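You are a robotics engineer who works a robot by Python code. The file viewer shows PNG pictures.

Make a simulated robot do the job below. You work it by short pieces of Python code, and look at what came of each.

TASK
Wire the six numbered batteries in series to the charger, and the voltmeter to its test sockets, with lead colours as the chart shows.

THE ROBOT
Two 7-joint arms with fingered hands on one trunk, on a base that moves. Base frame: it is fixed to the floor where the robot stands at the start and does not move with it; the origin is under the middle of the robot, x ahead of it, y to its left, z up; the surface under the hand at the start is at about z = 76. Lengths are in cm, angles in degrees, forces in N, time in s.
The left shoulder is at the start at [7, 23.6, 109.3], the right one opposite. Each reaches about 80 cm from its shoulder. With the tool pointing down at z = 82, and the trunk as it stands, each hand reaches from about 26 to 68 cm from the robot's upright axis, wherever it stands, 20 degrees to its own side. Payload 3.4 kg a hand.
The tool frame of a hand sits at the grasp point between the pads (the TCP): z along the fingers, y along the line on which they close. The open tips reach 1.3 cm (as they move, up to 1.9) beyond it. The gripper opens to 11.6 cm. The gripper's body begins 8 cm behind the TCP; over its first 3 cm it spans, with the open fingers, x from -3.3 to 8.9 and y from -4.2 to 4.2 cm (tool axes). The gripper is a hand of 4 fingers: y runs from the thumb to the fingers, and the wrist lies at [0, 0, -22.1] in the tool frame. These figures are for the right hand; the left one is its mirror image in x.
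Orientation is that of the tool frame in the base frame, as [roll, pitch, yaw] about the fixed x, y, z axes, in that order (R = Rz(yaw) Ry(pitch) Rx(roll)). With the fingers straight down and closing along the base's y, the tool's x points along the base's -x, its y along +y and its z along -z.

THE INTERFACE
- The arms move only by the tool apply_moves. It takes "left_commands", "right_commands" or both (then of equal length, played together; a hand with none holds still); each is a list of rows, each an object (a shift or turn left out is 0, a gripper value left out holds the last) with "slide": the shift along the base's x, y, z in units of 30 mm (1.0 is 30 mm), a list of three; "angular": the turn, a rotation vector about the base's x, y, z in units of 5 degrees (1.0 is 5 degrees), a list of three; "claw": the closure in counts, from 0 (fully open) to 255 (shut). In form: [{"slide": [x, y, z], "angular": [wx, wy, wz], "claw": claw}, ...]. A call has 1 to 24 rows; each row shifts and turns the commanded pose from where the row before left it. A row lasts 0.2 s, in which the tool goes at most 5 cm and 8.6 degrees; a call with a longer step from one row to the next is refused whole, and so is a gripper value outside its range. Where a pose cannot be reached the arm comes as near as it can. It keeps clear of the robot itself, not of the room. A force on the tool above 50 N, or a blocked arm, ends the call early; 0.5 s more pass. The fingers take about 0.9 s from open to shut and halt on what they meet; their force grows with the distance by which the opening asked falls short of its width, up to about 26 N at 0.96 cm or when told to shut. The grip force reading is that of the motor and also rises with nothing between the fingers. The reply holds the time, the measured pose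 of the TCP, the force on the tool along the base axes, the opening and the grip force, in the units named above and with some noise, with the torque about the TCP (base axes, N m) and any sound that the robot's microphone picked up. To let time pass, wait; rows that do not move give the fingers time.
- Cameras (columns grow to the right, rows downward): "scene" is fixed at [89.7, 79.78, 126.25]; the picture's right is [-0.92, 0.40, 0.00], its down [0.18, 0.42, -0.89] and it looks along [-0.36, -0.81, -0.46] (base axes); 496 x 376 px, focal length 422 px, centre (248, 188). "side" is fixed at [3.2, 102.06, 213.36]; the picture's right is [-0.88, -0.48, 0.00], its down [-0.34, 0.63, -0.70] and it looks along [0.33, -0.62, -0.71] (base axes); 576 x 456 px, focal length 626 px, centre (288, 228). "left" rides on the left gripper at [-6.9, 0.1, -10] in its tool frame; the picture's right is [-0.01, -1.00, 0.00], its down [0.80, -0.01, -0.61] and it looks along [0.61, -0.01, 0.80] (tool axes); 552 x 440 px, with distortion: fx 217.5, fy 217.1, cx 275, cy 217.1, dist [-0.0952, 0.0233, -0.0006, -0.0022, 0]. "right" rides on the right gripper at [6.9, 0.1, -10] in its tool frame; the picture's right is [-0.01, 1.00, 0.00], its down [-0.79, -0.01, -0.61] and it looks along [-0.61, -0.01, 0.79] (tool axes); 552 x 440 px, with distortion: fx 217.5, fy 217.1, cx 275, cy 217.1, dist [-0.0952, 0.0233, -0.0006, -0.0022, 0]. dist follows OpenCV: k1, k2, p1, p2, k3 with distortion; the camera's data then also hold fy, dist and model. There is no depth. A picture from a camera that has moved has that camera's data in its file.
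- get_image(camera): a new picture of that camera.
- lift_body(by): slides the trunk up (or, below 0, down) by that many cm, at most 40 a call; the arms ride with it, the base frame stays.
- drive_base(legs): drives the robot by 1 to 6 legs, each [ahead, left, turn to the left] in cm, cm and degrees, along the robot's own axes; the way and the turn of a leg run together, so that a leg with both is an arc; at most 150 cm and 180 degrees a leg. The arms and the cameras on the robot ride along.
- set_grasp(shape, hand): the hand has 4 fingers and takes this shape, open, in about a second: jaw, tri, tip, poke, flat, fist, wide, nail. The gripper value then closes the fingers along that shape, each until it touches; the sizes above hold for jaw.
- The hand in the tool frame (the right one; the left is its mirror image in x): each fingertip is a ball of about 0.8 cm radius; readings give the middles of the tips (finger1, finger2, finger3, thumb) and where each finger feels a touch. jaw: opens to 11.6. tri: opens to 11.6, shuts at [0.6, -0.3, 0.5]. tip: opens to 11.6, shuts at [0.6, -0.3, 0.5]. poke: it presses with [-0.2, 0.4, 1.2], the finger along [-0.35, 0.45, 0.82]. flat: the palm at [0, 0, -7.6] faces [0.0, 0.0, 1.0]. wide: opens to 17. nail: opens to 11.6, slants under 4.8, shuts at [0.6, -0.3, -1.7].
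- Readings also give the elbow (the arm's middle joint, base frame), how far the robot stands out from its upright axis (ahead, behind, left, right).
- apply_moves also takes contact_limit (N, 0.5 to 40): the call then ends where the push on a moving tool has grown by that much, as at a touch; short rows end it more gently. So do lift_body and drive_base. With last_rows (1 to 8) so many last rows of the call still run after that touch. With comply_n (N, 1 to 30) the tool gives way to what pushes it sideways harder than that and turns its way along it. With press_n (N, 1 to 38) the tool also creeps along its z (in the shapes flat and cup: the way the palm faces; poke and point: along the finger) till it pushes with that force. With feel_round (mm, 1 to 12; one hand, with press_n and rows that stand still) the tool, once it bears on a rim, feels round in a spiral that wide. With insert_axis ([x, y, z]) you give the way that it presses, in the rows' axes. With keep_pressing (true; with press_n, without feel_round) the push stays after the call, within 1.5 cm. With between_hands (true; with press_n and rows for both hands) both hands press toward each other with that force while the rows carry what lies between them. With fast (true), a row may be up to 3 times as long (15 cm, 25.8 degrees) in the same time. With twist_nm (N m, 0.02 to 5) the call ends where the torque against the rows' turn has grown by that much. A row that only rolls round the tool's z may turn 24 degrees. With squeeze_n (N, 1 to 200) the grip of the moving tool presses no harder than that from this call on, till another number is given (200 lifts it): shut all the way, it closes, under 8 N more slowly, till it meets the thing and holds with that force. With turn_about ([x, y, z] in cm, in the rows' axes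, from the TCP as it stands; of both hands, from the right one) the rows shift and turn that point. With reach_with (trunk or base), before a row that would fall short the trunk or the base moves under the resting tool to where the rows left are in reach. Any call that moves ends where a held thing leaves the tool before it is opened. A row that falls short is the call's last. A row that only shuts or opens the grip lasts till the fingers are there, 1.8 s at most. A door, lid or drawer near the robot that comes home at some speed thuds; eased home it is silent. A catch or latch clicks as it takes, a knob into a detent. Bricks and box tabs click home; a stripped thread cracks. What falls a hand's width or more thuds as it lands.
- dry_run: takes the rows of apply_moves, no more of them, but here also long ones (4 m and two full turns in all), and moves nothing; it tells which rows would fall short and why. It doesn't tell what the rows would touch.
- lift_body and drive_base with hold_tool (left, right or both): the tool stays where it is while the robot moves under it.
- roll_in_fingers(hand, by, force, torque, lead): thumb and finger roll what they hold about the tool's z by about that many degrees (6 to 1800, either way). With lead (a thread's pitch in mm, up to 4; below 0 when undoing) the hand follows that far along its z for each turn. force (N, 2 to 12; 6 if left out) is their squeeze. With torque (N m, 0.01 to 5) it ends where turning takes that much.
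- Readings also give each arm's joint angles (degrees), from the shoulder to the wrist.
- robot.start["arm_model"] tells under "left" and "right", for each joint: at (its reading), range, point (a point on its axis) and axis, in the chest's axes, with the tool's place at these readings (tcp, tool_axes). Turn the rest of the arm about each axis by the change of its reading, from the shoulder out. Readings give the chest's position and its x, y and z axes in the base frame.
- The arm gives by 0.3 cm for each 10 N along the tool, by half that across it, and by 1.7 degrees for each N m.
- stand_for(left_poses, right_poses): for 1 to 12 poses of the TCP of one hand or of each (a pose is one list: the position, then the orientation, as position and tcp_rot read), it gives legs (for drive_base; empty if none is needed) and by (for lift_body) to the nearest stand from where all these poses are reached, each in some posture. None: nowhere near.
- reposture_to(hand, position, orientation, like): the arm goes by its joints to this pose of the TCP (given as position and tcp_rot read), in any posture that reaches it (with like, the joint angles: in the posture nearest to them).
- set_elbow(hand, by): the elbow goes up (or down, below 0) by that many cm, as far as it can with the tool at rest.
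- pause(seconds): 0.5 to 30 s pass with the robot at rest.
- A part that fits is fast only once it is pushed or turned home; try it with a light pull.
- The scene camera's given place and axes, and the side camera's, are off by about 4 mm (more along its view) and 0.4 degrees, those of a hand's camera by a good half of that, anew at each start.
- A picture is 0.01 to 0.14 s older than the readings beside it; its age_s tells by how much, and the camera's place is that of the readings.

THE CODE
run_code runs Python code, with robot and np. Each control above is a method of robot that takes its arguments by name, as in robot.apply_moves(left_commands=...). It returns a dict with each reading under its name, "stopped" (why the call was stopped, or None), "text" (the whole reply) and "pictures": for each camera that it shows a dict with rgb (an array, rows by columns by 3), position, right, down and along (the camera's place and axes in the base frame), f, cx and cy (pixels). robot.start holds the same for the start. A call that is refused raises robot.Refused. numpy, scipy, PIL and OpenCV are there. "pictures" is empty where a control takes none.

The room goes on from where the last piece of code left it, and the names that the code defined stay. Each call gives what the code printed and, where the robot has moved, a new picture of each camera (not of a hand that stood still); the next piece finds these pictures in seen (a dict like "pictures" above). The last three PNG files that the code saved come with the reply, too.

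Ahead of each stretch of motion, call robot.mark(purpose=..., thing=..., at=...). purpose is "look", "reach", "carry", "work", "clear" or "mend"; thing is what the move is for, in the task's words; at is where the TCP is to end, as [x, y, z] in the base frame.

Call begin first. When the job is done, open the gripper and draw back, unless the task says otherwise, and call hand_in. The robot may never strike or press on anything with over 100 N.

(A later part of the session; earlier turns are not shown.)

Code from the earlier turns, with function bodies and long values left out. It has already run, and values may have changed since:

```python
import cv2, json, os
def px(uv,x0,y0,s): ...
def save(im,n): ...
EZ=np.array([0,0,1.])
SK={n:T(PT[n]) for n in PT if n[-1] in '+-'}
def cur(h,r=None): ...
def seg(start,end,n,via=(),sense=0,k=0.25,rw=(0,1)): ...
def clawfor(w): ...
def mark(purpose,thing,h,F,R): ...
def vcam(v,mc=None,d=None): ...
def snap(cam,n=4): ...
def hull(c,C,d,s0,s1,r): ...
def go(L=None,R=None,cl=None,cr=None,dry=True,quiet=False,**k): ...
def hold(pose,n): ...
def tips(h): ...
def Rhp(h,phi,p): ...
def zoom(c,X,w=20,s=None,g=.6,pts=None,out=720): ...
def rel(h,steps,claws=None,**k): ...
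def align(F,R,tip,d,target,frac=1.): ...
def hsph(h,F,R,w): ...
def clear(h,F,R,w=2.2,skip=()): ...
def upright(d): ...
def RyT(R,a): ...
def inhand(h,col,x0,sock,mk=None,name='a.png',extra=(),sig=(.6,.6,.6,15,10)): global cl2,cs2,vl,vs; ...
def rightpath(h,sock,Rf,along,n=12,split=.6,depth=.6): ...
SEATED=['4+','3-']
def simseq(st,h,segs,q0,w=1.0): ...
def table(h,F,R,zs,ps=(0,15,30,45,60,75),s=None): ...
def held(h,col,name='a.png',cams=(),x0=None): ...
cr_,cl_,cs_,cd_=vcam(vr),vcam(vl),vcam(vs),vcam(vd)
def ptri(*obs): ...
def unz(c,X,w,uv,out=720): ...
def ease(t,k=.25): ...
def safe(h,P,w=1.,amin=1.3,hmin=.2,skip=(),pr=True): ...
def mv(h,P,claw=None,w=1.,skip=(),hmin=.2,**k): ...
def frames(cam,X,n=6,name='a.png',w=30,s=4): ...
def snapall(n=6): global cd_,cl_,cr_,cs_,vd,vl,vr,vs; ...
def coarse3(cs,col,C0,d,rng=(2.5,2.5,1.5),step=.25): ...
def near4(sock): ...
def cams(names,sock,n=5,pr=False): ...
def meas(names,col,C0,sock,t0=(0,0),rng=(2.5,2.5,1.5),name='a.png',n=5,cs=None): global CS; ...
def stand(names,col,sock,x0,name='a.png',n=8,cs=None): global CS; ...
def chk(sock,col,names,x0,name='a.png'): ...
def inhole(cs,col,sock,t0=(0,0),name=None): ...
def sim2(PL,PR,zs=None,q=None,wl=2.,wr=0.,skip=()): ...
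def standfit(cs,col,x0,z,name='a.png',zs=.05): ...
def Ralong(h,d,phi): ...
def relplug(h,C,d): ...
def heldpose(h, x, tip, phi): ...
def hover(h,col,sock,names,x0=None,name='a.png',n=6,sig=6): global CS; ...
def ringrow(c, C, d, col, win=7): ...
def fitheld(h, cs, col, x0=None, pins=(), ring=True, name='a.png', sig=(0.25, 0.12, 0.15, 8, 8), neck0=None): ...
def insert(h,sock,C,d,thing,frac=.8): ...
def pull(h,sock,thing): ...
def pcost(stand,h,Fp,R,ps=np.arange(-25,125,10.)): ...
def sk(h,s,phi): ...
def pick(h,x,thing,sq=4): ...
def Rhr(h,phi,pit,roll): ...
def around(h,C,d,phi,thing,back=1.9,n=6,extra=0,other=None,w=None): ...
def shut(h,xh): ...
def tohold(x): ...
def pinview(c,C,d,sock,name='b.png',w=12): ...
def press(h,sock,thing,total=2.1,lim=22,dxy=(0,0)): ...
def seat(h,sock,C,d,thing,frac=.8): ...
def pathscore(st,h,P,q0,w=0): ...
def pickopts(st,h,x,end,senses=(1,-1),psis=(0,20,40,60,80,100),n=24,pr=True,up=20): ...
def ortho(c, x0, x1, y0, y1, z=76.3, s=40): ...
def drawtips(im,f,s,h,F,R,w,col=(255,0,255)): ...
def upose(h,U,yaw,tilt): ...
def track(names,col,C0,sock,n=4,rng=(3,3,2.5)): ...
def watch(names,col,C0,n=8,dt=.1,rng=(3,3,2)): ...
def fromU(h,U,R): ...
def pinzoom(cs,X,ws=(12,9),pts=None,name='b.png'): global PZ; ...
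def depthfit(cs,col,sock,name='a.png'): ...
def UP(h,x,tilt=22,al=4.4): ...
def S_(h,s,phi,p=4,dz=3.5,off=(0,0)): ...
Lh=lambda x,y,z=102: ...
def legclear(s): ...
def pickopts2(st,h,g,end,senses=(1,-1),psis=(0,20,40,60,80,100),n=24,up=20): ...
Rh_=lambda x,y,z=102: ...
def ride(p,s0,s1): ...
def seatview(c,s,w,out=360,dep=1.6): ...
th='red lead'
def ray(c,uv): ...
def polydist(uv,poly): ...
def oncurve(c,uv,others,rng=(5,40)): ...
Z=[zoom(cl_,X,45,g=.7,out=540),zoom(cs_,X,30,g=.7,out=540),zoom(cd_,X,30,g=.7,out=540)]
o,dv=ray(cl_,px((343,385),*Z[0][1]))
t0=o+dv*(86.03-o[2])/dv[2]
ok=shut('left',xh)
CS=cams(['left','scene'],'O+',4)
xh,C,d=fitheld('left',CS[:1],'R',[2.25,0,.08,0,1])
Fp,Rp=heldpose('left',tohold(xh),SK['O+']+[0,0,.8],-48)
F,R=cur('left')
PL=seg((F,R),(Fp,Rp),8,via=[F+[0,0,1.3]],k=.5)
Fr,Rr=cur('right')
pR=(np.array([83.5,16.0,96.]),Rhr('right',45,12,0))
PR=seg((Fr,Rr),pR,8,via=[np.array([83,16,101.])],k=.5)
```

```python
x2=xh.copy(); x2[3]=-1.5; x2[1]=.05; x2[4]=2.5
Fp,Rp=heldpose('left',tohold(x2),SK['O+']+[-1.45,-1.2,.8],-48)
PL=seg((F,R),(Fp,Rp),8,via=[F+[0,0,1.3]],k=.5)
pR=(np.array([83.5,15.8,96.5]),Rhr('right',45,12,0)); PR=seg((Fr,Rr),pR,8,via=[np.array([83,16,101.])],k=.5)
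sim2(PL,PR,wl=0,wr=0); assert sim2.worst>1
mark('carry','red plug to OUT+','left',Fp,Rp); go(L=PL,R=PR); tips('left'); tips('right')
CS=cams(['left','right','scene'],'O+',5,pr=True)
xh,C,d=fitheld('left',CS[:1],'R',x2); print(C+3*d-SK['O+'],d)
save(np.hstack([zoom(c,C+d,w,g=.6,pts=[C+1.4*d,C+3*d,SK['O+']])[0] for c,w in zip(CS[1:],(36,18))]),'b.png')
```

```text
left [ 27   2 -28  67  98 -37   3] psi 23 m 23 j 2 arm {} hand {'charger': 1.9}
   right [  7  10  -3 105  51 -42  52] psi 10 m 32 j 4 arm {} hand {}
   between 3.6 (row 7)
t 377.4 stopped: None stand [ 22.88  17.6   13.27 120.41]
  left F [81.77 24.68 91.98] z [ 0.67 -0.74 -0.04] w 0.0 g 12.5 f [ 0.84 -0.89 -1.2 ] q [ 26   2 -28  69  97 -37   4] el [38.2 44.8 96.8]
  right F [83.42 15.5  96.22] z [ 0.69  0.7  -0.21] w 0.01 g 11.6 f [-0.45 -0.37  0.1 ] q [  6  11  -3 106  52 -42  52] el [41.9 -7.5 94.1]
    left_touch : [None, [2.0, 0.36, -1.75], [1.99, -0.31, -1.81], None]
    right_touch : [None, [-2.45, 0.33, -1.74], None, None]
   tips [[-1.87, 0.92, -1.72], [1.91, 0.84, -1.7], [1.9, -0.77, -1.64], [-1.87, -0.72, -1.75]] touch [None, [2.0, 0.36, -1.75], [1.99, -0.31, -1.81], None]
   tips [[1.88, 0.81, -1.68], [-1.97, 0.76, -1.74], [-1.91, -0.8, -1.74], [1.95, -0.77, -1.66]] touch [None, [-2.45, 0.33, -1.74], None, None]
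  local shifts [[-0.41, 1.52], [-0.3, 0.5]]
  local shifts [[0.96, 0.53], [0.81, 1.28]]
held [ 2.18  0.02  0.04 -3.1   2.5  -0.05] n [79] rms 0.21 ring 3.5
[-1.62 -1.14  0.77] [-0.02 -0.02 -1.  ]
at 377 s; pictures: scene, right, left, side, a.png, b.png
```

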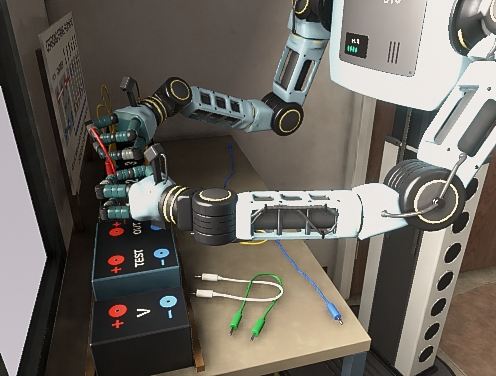

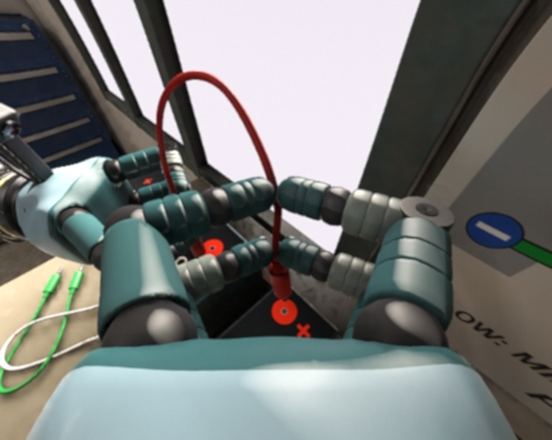

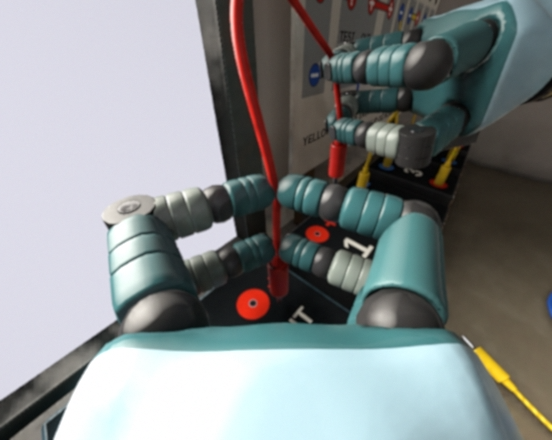

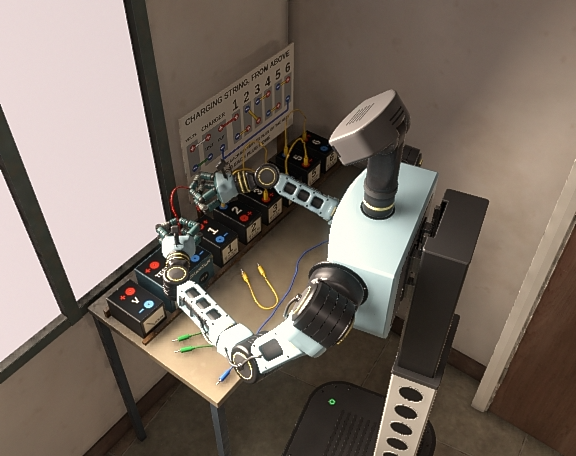

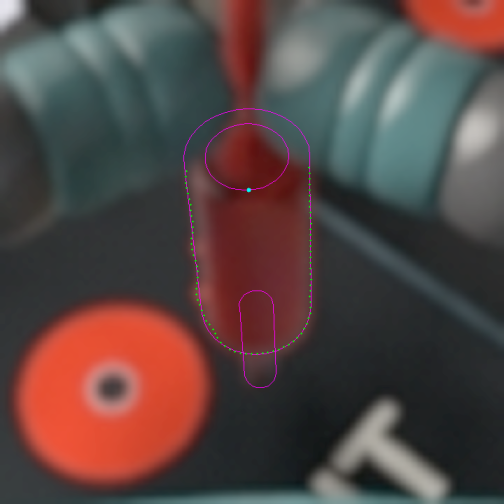

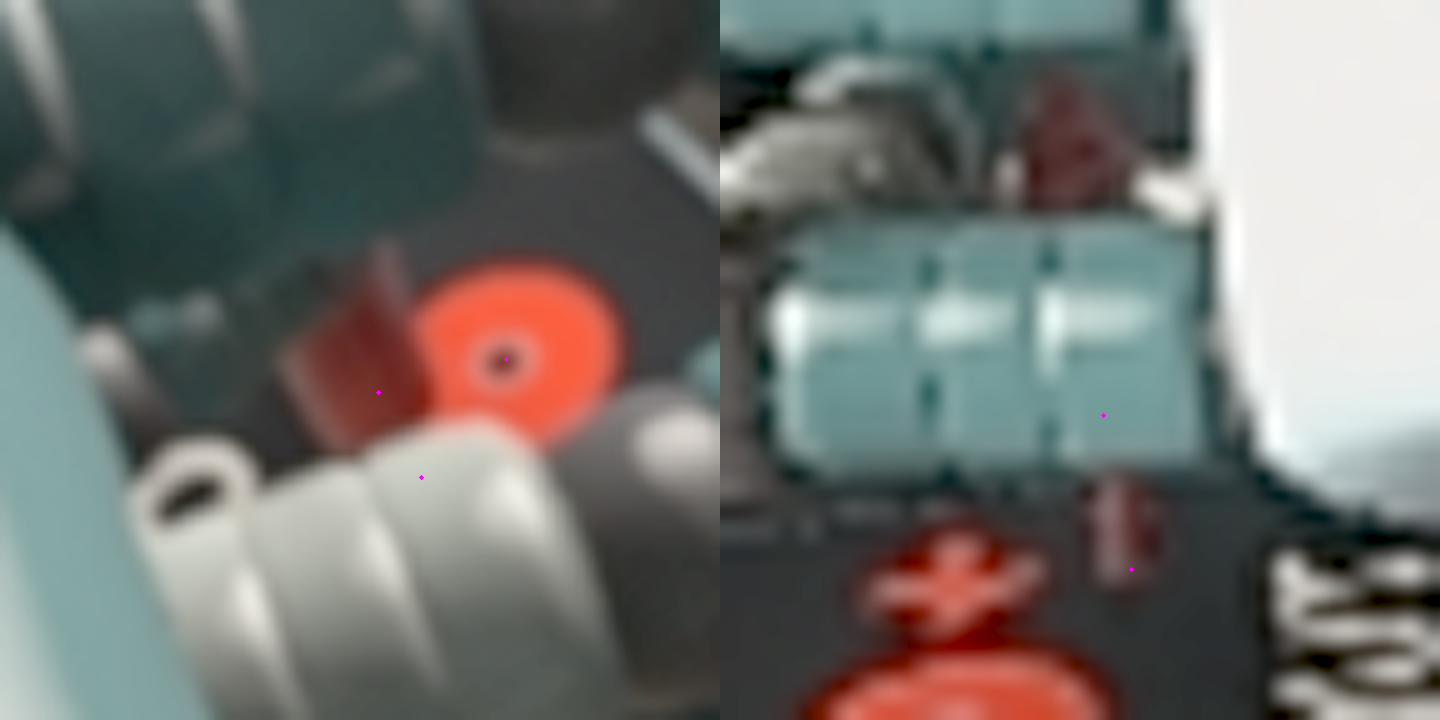

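```python
def carryheld(h,C,d,tipT,thing,frac=.6,n=4):
    F,R=cur(h); tip=C+3*d; F1,R1=align(F,R,tip,d,np.array(tipT),frac)
    mark('carry',thing,h,F1,R1); go(**{h[0].upper():seg((F,R),(F1,R1),n,via=[np.r_[F1[:2],max(F[2],F1[2])]],k=.5)})
    F2,R2=cur(h); Q=R2@R.T; return F2+Q@(C-F),Q@d
C,d=carryheld('left',C+[.03,0,0],d,SK['O+']+[0,0,.5],'red plug to OUT+'); print(C+3*d-SK['O+'],d)
CS=cams(['left','right','scene'],'O+',6,pr=True)
save(np.hstack([zoom(c,SK['O+']+[0,0,1],w,g=.6,pts=[C+1.4*d,C+3*d,SK['O+']],out=540)[0] for c,w in zip(CS,(27,27,15))]),'b.png')
```

```text
t 378.5 stopped: None stand [ 22.86  17.56  13.28 120.41]
  left F [83.24 25.54 91.84] z [ 0.67 -0.74 -0.04] w 0.0 g 11.5 f [-1.1   0.65  0.  ] q [ 29   0 -25  63 100 -39  -1] el [39.2 44.6 97.8]
    left_touch : [None, [2.02, 0.31, -1.87], [1.99, -0.3, -1.73], None]
    right_touch : [None, [-2.34, 0.3, -1.58], None, None]
[-0.07 -0.23  0.62] [-0.01 -0.01 -1.  ]
  local shifts [[1.39, -0.53], [1.02, -0.85]]
  local shifts [[0.84, 1.23]]
at 379 s; pictures: scene, left, side, b.png
```

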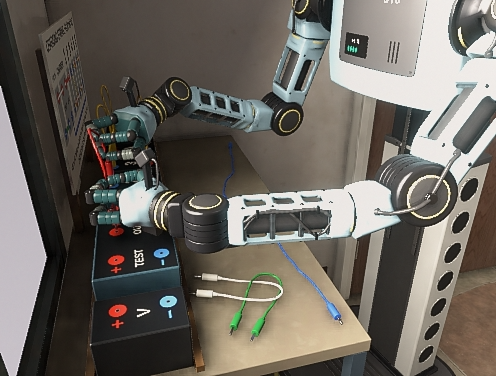

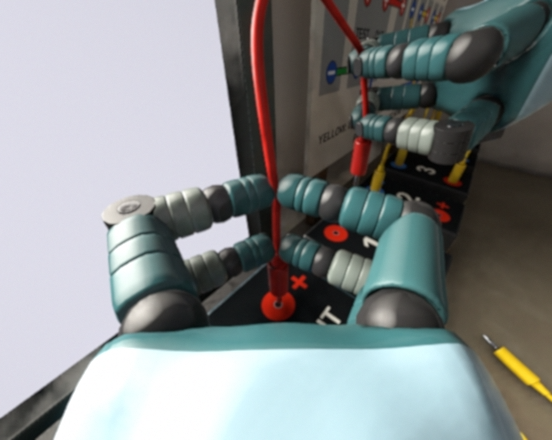

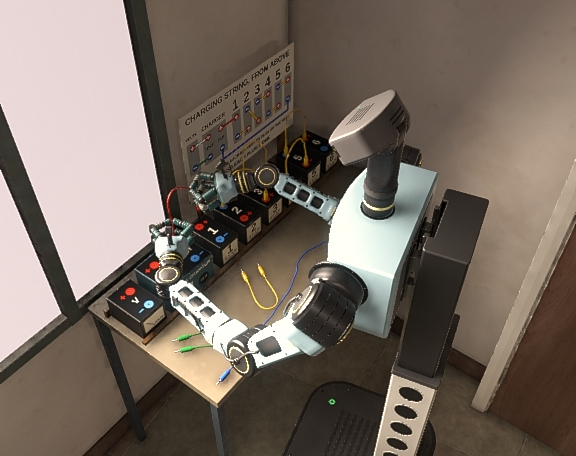

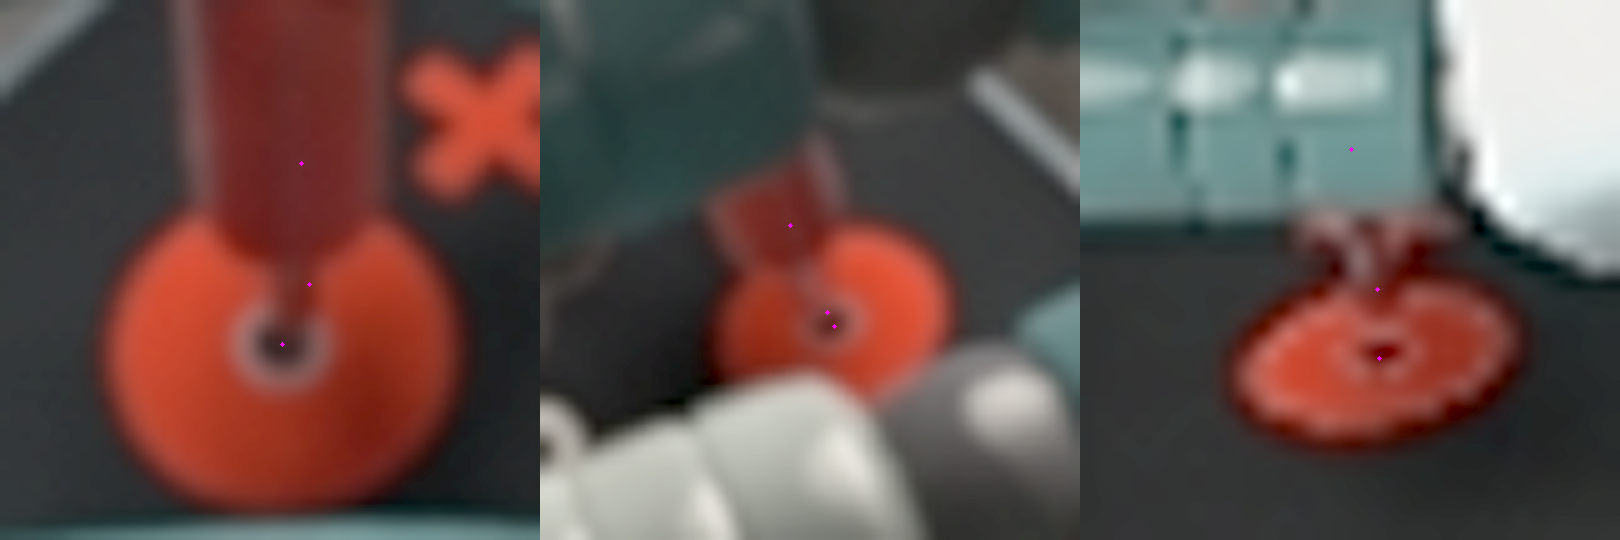

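```python
C=SK['O+']+[-.05,-.08,.55]-3*d
ok=seat('left','O+',C,d,'red lead',frac=0); print(ok,cur('left')[0]-SK['O+'],SEATED)
```

```text
t 380.6 stopped: stopped in row 7 (left hand): the force on the tool changed by as much as was asked; the commanded pose now lies on the row's line, as far along as the tool got stand [ 22.89  17.58  13.28 120.4 ]
  left F [83.3  25.55 90.6 ] z [ 0.67 -0.74 -0.04] w 0.0 g 18.1 f [ 0.61  0.69 -2.7 ] q [ 29  -1 -24  60 101 -40  -4] el [39.4 44.1 97.8]
    left_touch : [None, [2.07, 0.3, -1.8], [2.09, -0.31, -1.81], None]
    right_touch : [None, [-2.39, 0.27, -1.73], None, None]
    stopped in row 7 (left hand) : the force on the tool changed by as much as was asked; the commanded pose now lies on the row's line, as far along as the tool got
pin depth 0.68
t 383.0 stopped: stopped in row 8 (left hand): the force on the tool changed by as much as was asked; the commanded pose now lies on the row's line, as far along as the tool got stand [ 22.86  17.49  13.27 120.44]
  left F [83.44 25.72 89.5 ] z [ 0.67 -0.74 -0.05] w 0.0 g 25.7 f [-2.36 -1.86  7.1 ] q [ 30  -2 -23  56 102 -41  -8] el [39.8 44.  97.9]
    left_touch : [None, [1.93, 0.26, -1.79], [2.04, -0.3, -1.8], None]
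    right_touch : [None, [-2.39, 0.31, -1.58], None, None]
    heard : snap
    stopped in row 8 (left hand) : the force on the tool changed by as much as was asked; the commanded pose now lies on the row's line, as far along as the tool got
   tips [[-1.89, 0.91, -1.73], [1.84, 0.79, -1.76], [1.9, -0.77, -1.64], [-1.89, -0.62, -1.72]] touch [None, [1.93, 0.26, -1.79], [2.04, -0.3, -1.8], None]
t 384.1 stopped: None stand [ 22.94  17.41  13.28 120.42]
  left F [83.3  25.76 89.79] z [ 0.67 -0.74 -0.04] w 0.0 g 25.7 f [-0.8  -0.6  -4.05] q [ 29  -2 -23  58 101 -41  -7] el [39.9 43.9 98.1]
    left_touch : [None, [2.08, 0.26, -1.83], [2.14, -0.26, -1.81], None]
    right_touch : [None, [-2.36, 0.29, -1.59], None, None]
   tips [[-1.89, 0.91, -1.73], [1.84, 0.79, -1.76], [1.9, -0.77, -1.64], [-1.89, -0.62, -1.72]] touch [None, [2.08, 0.26, -1.83], [2.14, -0.26, -1.81], None]
True [-0.03  0.07  3.76] ['4+', '3-', '5-', '6+', '4-', '5+', '3+', '2-', 'O+']
at 384 s; pictures: scene, left, side
```

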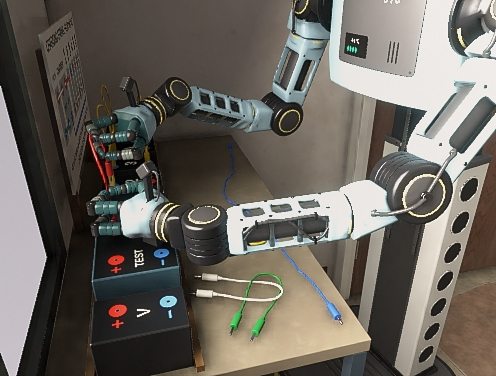

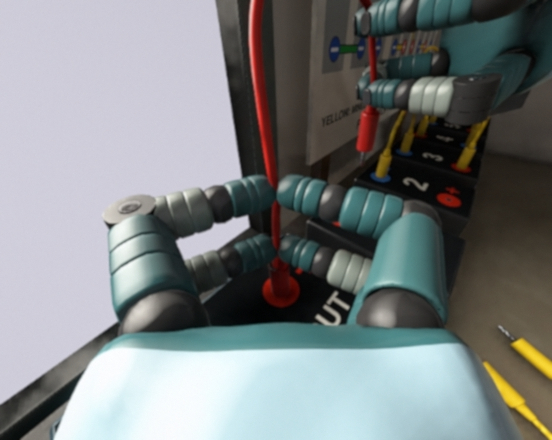

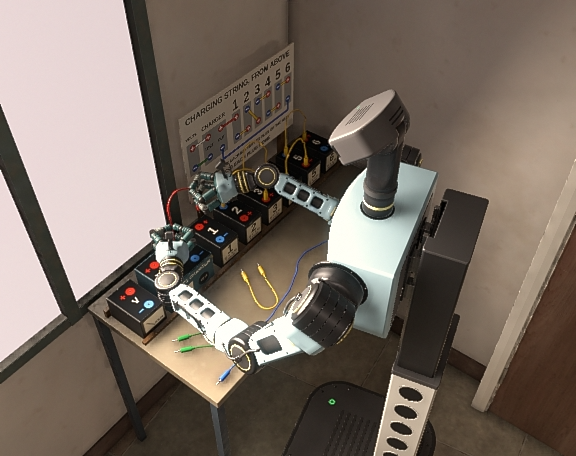

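```python
cr=vcam(snap('right',6)); cl=vcam(snap('left',6))
xr_,C,d=fitheld('right',[cr,cl],'R',[3.0,0,.1,5,5],sig=(.5,.2,.3,10,10),ring=False); print(C+3*d-SK['1+'],d)
```

```text
held [ 2.68  0.02  0.02  6.16  7.87 -0.3 ] n [67, 98] rms 0.17 
[-0.69 -0.66  5.55] [ 0.02 -0.13 -0.99]
at 384 s; pictures: a.png
```

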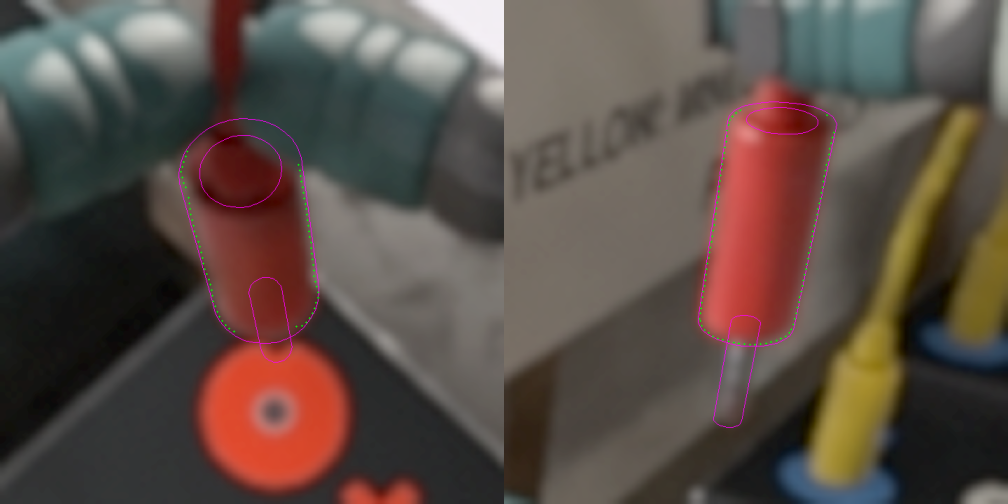

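```python
F,R=cur('left'); pL=(np.array([76.3,29.5,92.8]),Rhp('left',-58,12))
PL=[(F-[0,0,.2],R)]*2+seg((F-[0,0,.2],R),pL,8,via=[F-5*R[:,2]+[0,0,.8]],k=.4)
Fr,Rr=cur('right'); pR=align(Fr,Rr,C+3*d,d,SK['1+']+[0,0,1.3],1.)
PR=hold((Fr,Rr),3)+seg((Fr,Rr),pR,8,k=.5)
sim2(PL,PR,wl=2.2,wr=0,skip=('O+',)); print([clear('left',*p,2.2).get('O+') for p in PL]); assert sim2.worst>.3
mark('carry','red plug to 1+','right',*pR); go(L=PL,R=PR,cl=clawfor(2.2)); tips('right')
CS=cams(['right','left','scene'],'1+',5,pr=True)
xr_,C,d=fitheld('right',CS[:2],'R',xr_,sig=(.2,.1,.15,5,5),ring=False); print(C+3*d-SK['1+'],d)
save(np.hstack([zoom(c,SK['1+']+[0,0,1.4],w,g=.6,pts=[C+1.4*d,C+3*d,SK['1+']],out=540)[0] for c,w in zip(CS,(27,27,15))]),'b.png')
```

```text
left [ 26  17 -30  82  94 -49  21] psi 33 m 21 j 6 arm {} hand {'charger': 1.0}
   right [  6  11  -3  95  71 -34  37] psi 11 m 33 j 4 arm {} hand {'2-': 2.9}
   between 5.2 (row 0)
[0.7, 0.7, 0.8, 1.1, 2.0, None, None, None, None, None]
t 386.9 stopped: None stand [ 22.98  17.6   13.28 120.39]
  left F [76.38 29.47 92.99] z [ 0.52 -0.83 -0.21] w 2.29 g 0.1 f [0. 0. 1.] q [ 26  16 -30  83  93 -49  22] el [35.9 51.7 97.4]
  right F [84.29 15.46 92.14] z [ 0.68  0.72 -0.14] w 0.01 g 11.7 f [-0.42 -0.57 -0.6 ] q [  6  11  -3  96  70 -34  38] el [41.3 -7.6 93.8]
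    right_touch : [None, [-2.38, 0.41, -1.62], None, None]
   tips [[1.88, 0.81, -1.68], [-1.97, 0.76, -1.74], [-1.93, -0.85, -1.65], [1.95, -0.77, -1.66]] touch [None, [-2.38, 0.41, -1.62], None, None]
  local shifts [[0.57, 0.75]]
  local shifts [[0.16, -0.09]]
held [ 2.73 -0.02  0.3   6.34  5.59 -0.23] n [62, 54] rms 0.20 
[0.05 0.05 1.34] [-0.02 -0.03 -1.  ]
at 387 s; pictures: scene, right, left, side, a.png, b.png
```

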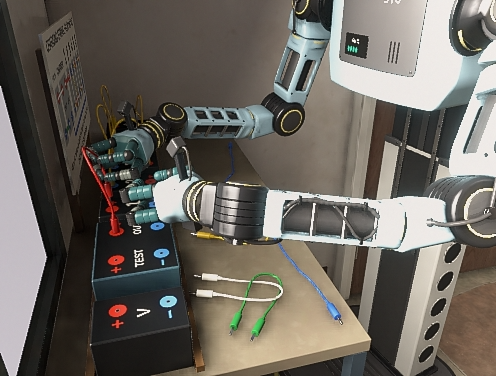

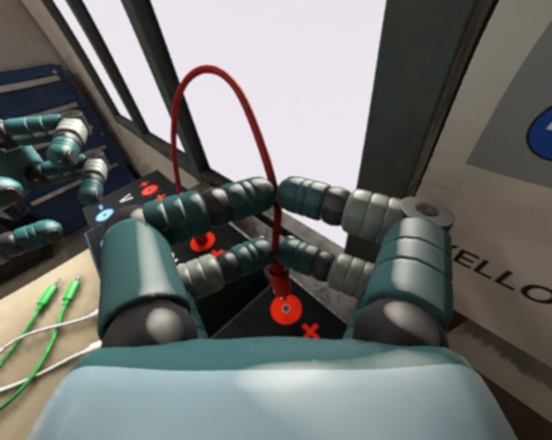

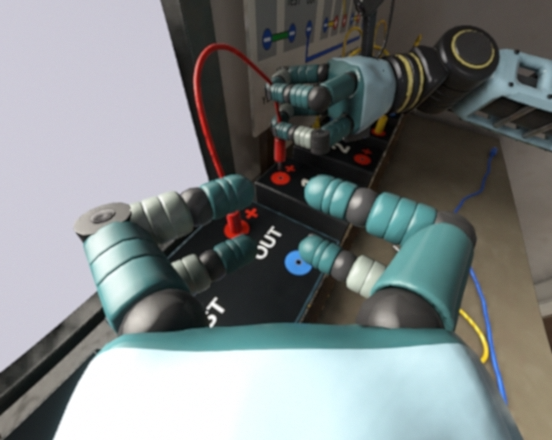

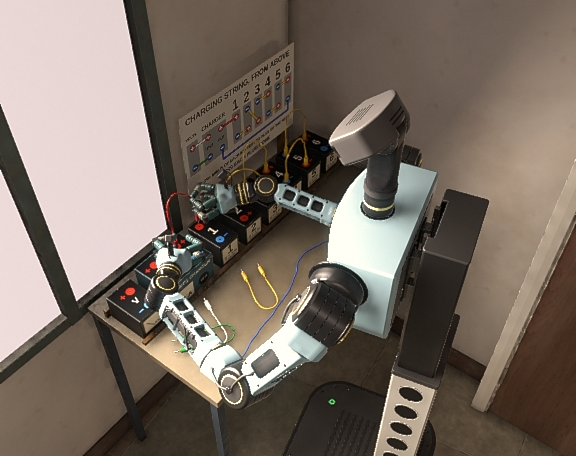

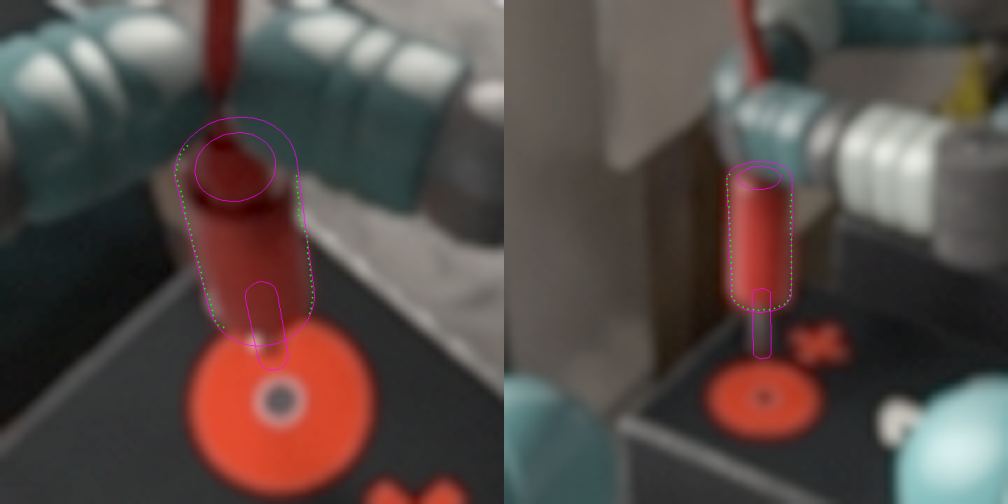

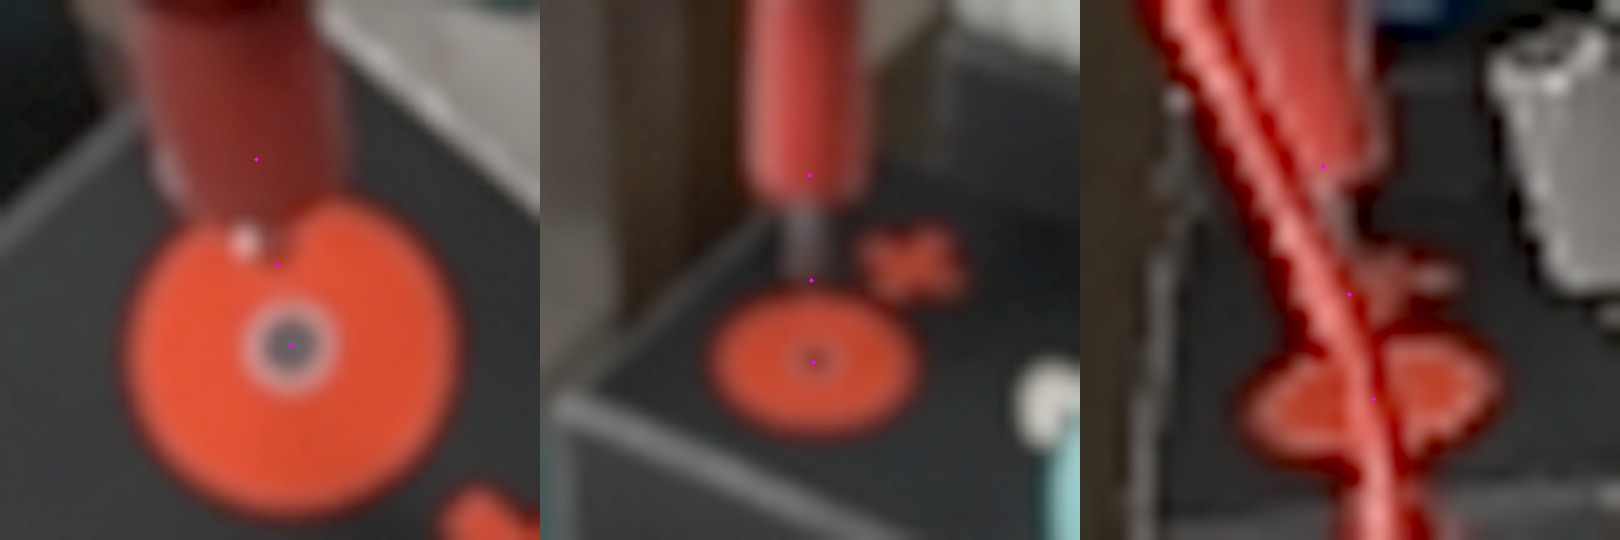

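```python
C=C+[.02,.05,0]
dep=insert('right','1+',C,d,'red lead',frac=.6); tips('right')
if dep>.35:
    F,R=cur('right'); rel('right',[[0,0,-.25]]*4+[[0,0,0]],claws=[255]+[None]*4,contact_limit=6,squeeze_n=200); tips('right')
CS=cams(['right','left'],'1+',5)
xr_,C,d=fitheld('right',CS[:2],'R',[2.4,0,.15,4,4],sig=(.4,.1,.2,5,5),ring=False); print(C+3*d-SK['1+'],d)
```

```text
t 389.1 stopped: None stand [ 22.87  17.56  13.28 120.45]
  right F [84.18 15.32 90.02] z [ 0.69  0.72 -0.11] w 0.01 g 24.7 f [ 0.11 -0.08  2.2 ] q [  5  10  -2  92  78 -33  28] el [40.6 -7.1 93.8]
    right_touch : [None, [-2.14, 0.32, -1.72], None, None]
pin depth 0.78
   tips [[1.88, 0.81, -1.68], [-1.97, 0.76, -1.74], [-1.83, -0.77, -1.77], [1.95, -0.77, -1.66]] touch [None, [-2.14, 0.32, -1.72], None, None]
t 390.6 stopped: stopped in row 5 (right hand): the force on the tool changed by as much as was asked; the commanded pose now lies on the row's line, as far along as the tool got stand [ 22.88  17.56  13.27 120.44]
  right F [84.23 15.42 89.41] z [ 0.69  0.72 -0.11] w 0.01 g 25.5 f [-0.93  0.17  3.3 ] q [  5  10  -2  90  80 -33  26] el [41. -7. 94.]
    right_touch : [None, [-2.13, 0.25, -1.68], [-2.34, -0.19, -1.71], None]
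    stopped in row 5 (right hand) : the force on the tool changed by as much as was asked; the commanded pose now lies on the row's line, as far along as the tool got
   tips [[1.93, 0.89, -1.79], [-1.97, 0.76, -1.74], [-1.83, -0.77, -1.77], [1.95, -0.77, -1.66]] touch [None, [-2.13, 0.25, -1.68], [-2.34, -0.19, -1.71], None]
held [ 2.85  0.38  0.3  -4.61  3.57 -0.11] n [45, 25] rms 0.40 
[-0.6   0.5  -1.43] [-0.17  0.1  -0.98]
at 391 s; pictures: scene, right, side, a.png
```

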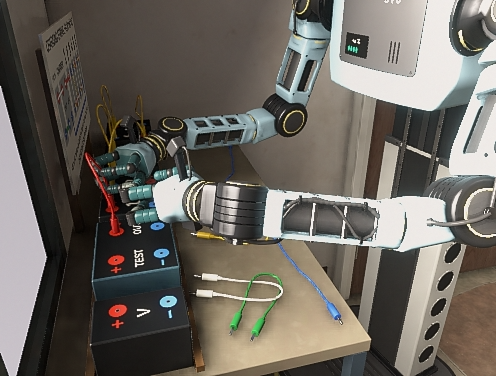

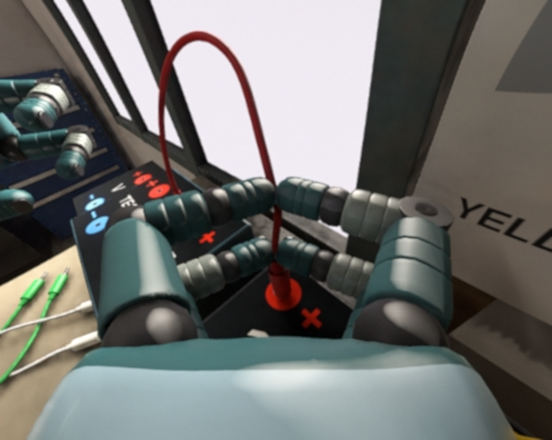

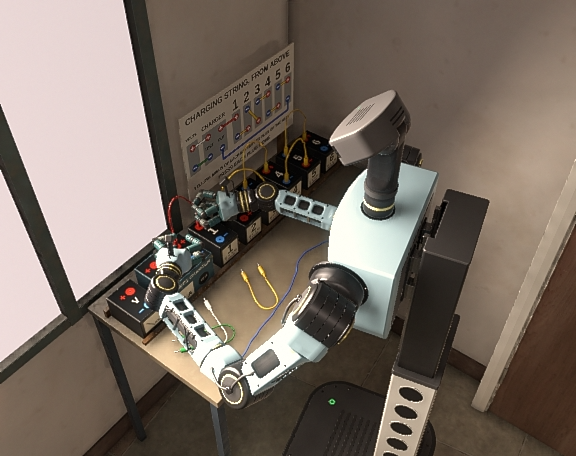

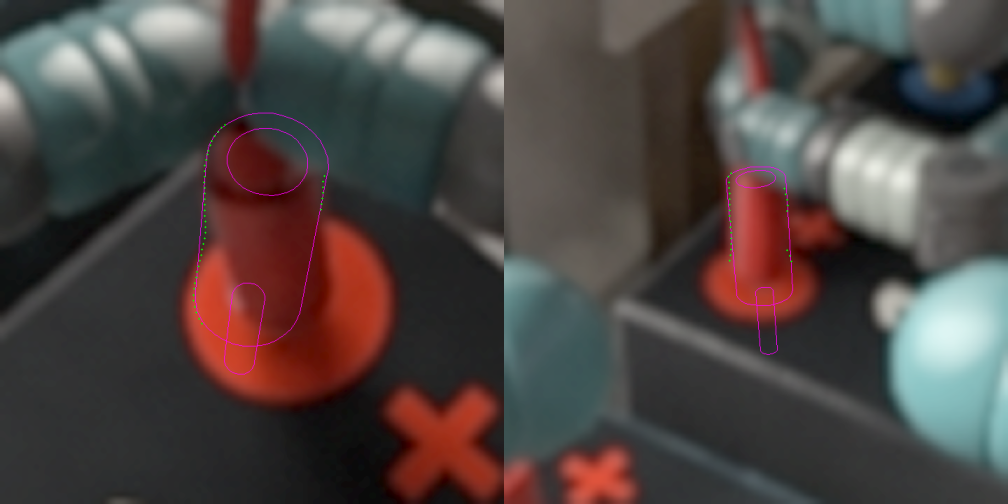

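```python
ok=press('right','1+','red lead',total=1.9,lim=19)
print(ok,cur('right')[0]-SK['1+'])
if ok: pull('right','1+','red lead'); SEATED.append('1+')
CS=cams(['right','left'],'1+',5)
save(np.hstack([seatview(c,'1+',w,out=540) for c,w in zip(CS,(45,27))]),'a.png')
```

```text
t 392.5 stopped: stopped in row 7 (right hand): the force on the tool changed by as much as was asked; the commanded pose now lies on the row's line, as far along as the tool got stand [ 22.71  17.57  13.28 120.41]
  right F [84.41 15.26 88.84] z [ 0.69  0.72 -0.11] w 0.01 g 25.9 f [-2.52  0.64  7.9 ] q [  6   9  -2  89  81 -33  24] el [41.3 -6.7 93.6]
    right_touch : [None, [-2.13, 0.18, -1.71], [-2.13, -0.3, -1.83], None]
    heard : snap
    stopped in row 7 (right hand) : the force on the tool changed by as much as was asked; the commanded pose now lies on the row's line, as far along as the tool got
   tips [[1.93, 0.89, -1.79], [-1.97, 0.76, -1.74], [-1.83, -0.77, -1.77], [1.95, -0.77, -1.66]] touch [None, [-2.13, 0.18, -1.71], [-2.13, -0.3, -1.83], None]
True [ 0.11 -0.19  3.8 ]
t 393.9 stopped: None stand [ 22.9   17.71  13.28 120.34]
  right F [84.36 15.25 89.32] z [ 0.69  0.72 -0.11] w 0.01 g 25.5 f [-1.42  0.71 -4.31] q [  5   9  -2  90  81 -33  25] el [41.  -6.8 94. ]
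   tips [[1.93, 0.89, -1.79], [-1.97, 0.76, -1.74], [-1.83, -0.77, -1.77], [1.95, -0.77, -1.66]] touch None
at 394 s; pictures: scene, side, a.png
```

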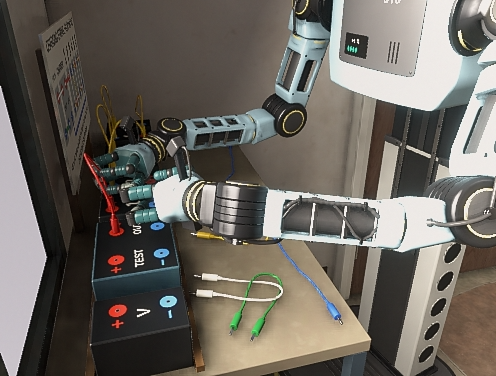

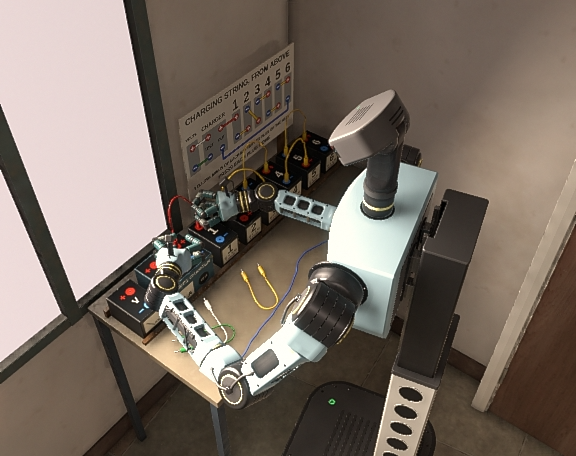

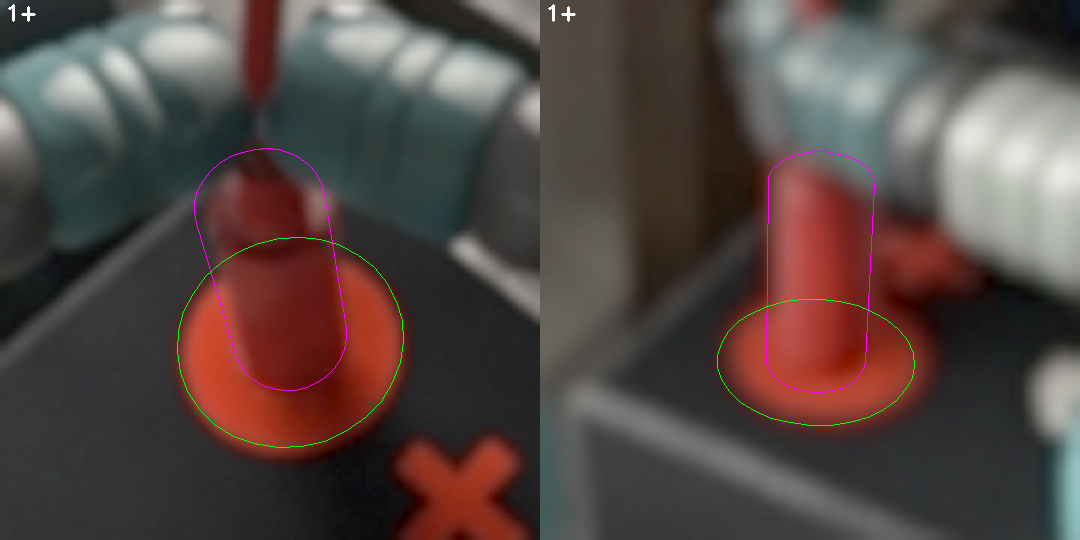

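```python
cl=vcam(snap('left',12)); cs=vcam(snap('scene',12)); cr=vcam(snap('right',12))
def gview(c,s,w,out=480):
    im,(x0,y0,sc)=zoom(c,SK[s]+[0,0,1.0],w,g=1,out=out); g=im.astype(float); g=g[...,0]*.6+g[...,1]*.4; g=(g-g.min())/(np.percentile(g,99)-g.min()); im=np.dstack([np.clip(g*255,0,255).astype(np.uint8)]*3).copy()
    f=lambda Pq:np.round((Pq-[x0,y0]+.5)*sc-.5).astype(np.int32); C=SK[s]+[0,0,1.4]
    for q in f(hull(c,C,-EZ,-1.4,1.4,.65))[::2]: cv2.circle(im,tuple(int(v) for v in q),1,(255,0,255),-1)
    for q in f(hull(c,SK[s],-EZ,0,.001,1.4))[::2]: cv2.circle(im,tuple(int(v) for v in q),1,(0,255,0),-1)
    cv2.putText(im,s,(5,20),0,.7,(255,255,0),2); return cv2.resize(im,(out,out))
save(np.vstack([np.hstack([gview(cl,'1+',20),gview(cl,'O+',24),gview(cr,'1+',40)]),np.hstack([gview(cs,'O+',15),gview(cr,'O+',24),gview(cl,'2+',20)])]),'a.png')
```

```text
at 394 s; pictures: a.png
```

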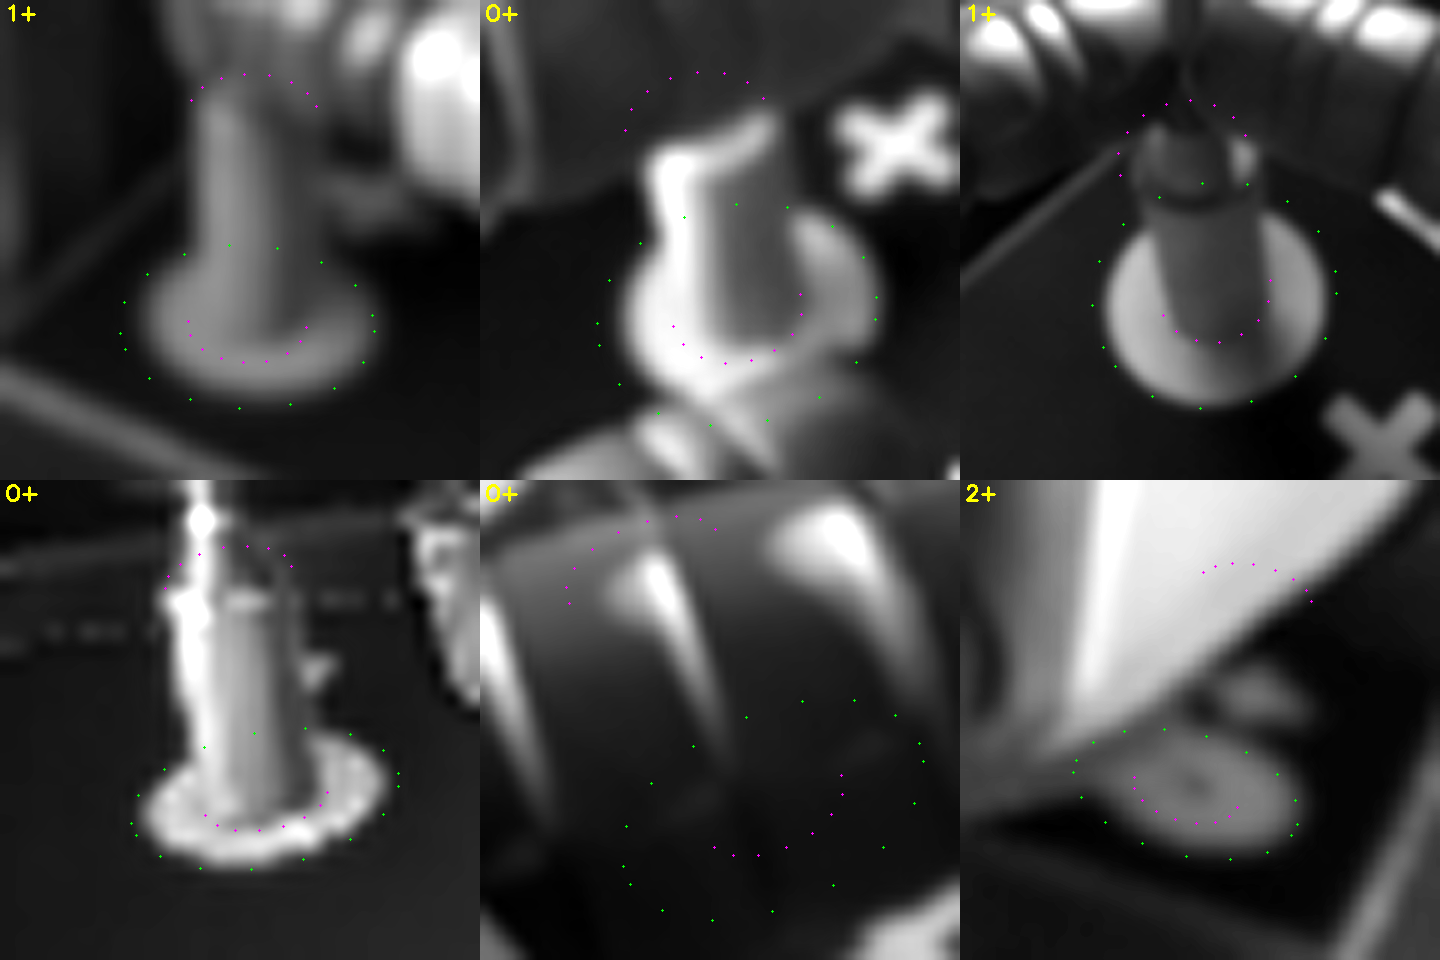

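```python
im,f,s=ortho(cs,48,74,22,50,76.35,s=27); im2,f,s=ortho(cr,48,74,22,50,76.35,s=27); save(np.hstack([im,im2]),'a.png')
save(zoom(cs,[62,38,76.5],60,g=.8,out=1080)[0],'b.png')
```

```text
at 394 s; pictures: a.png, b.png
```

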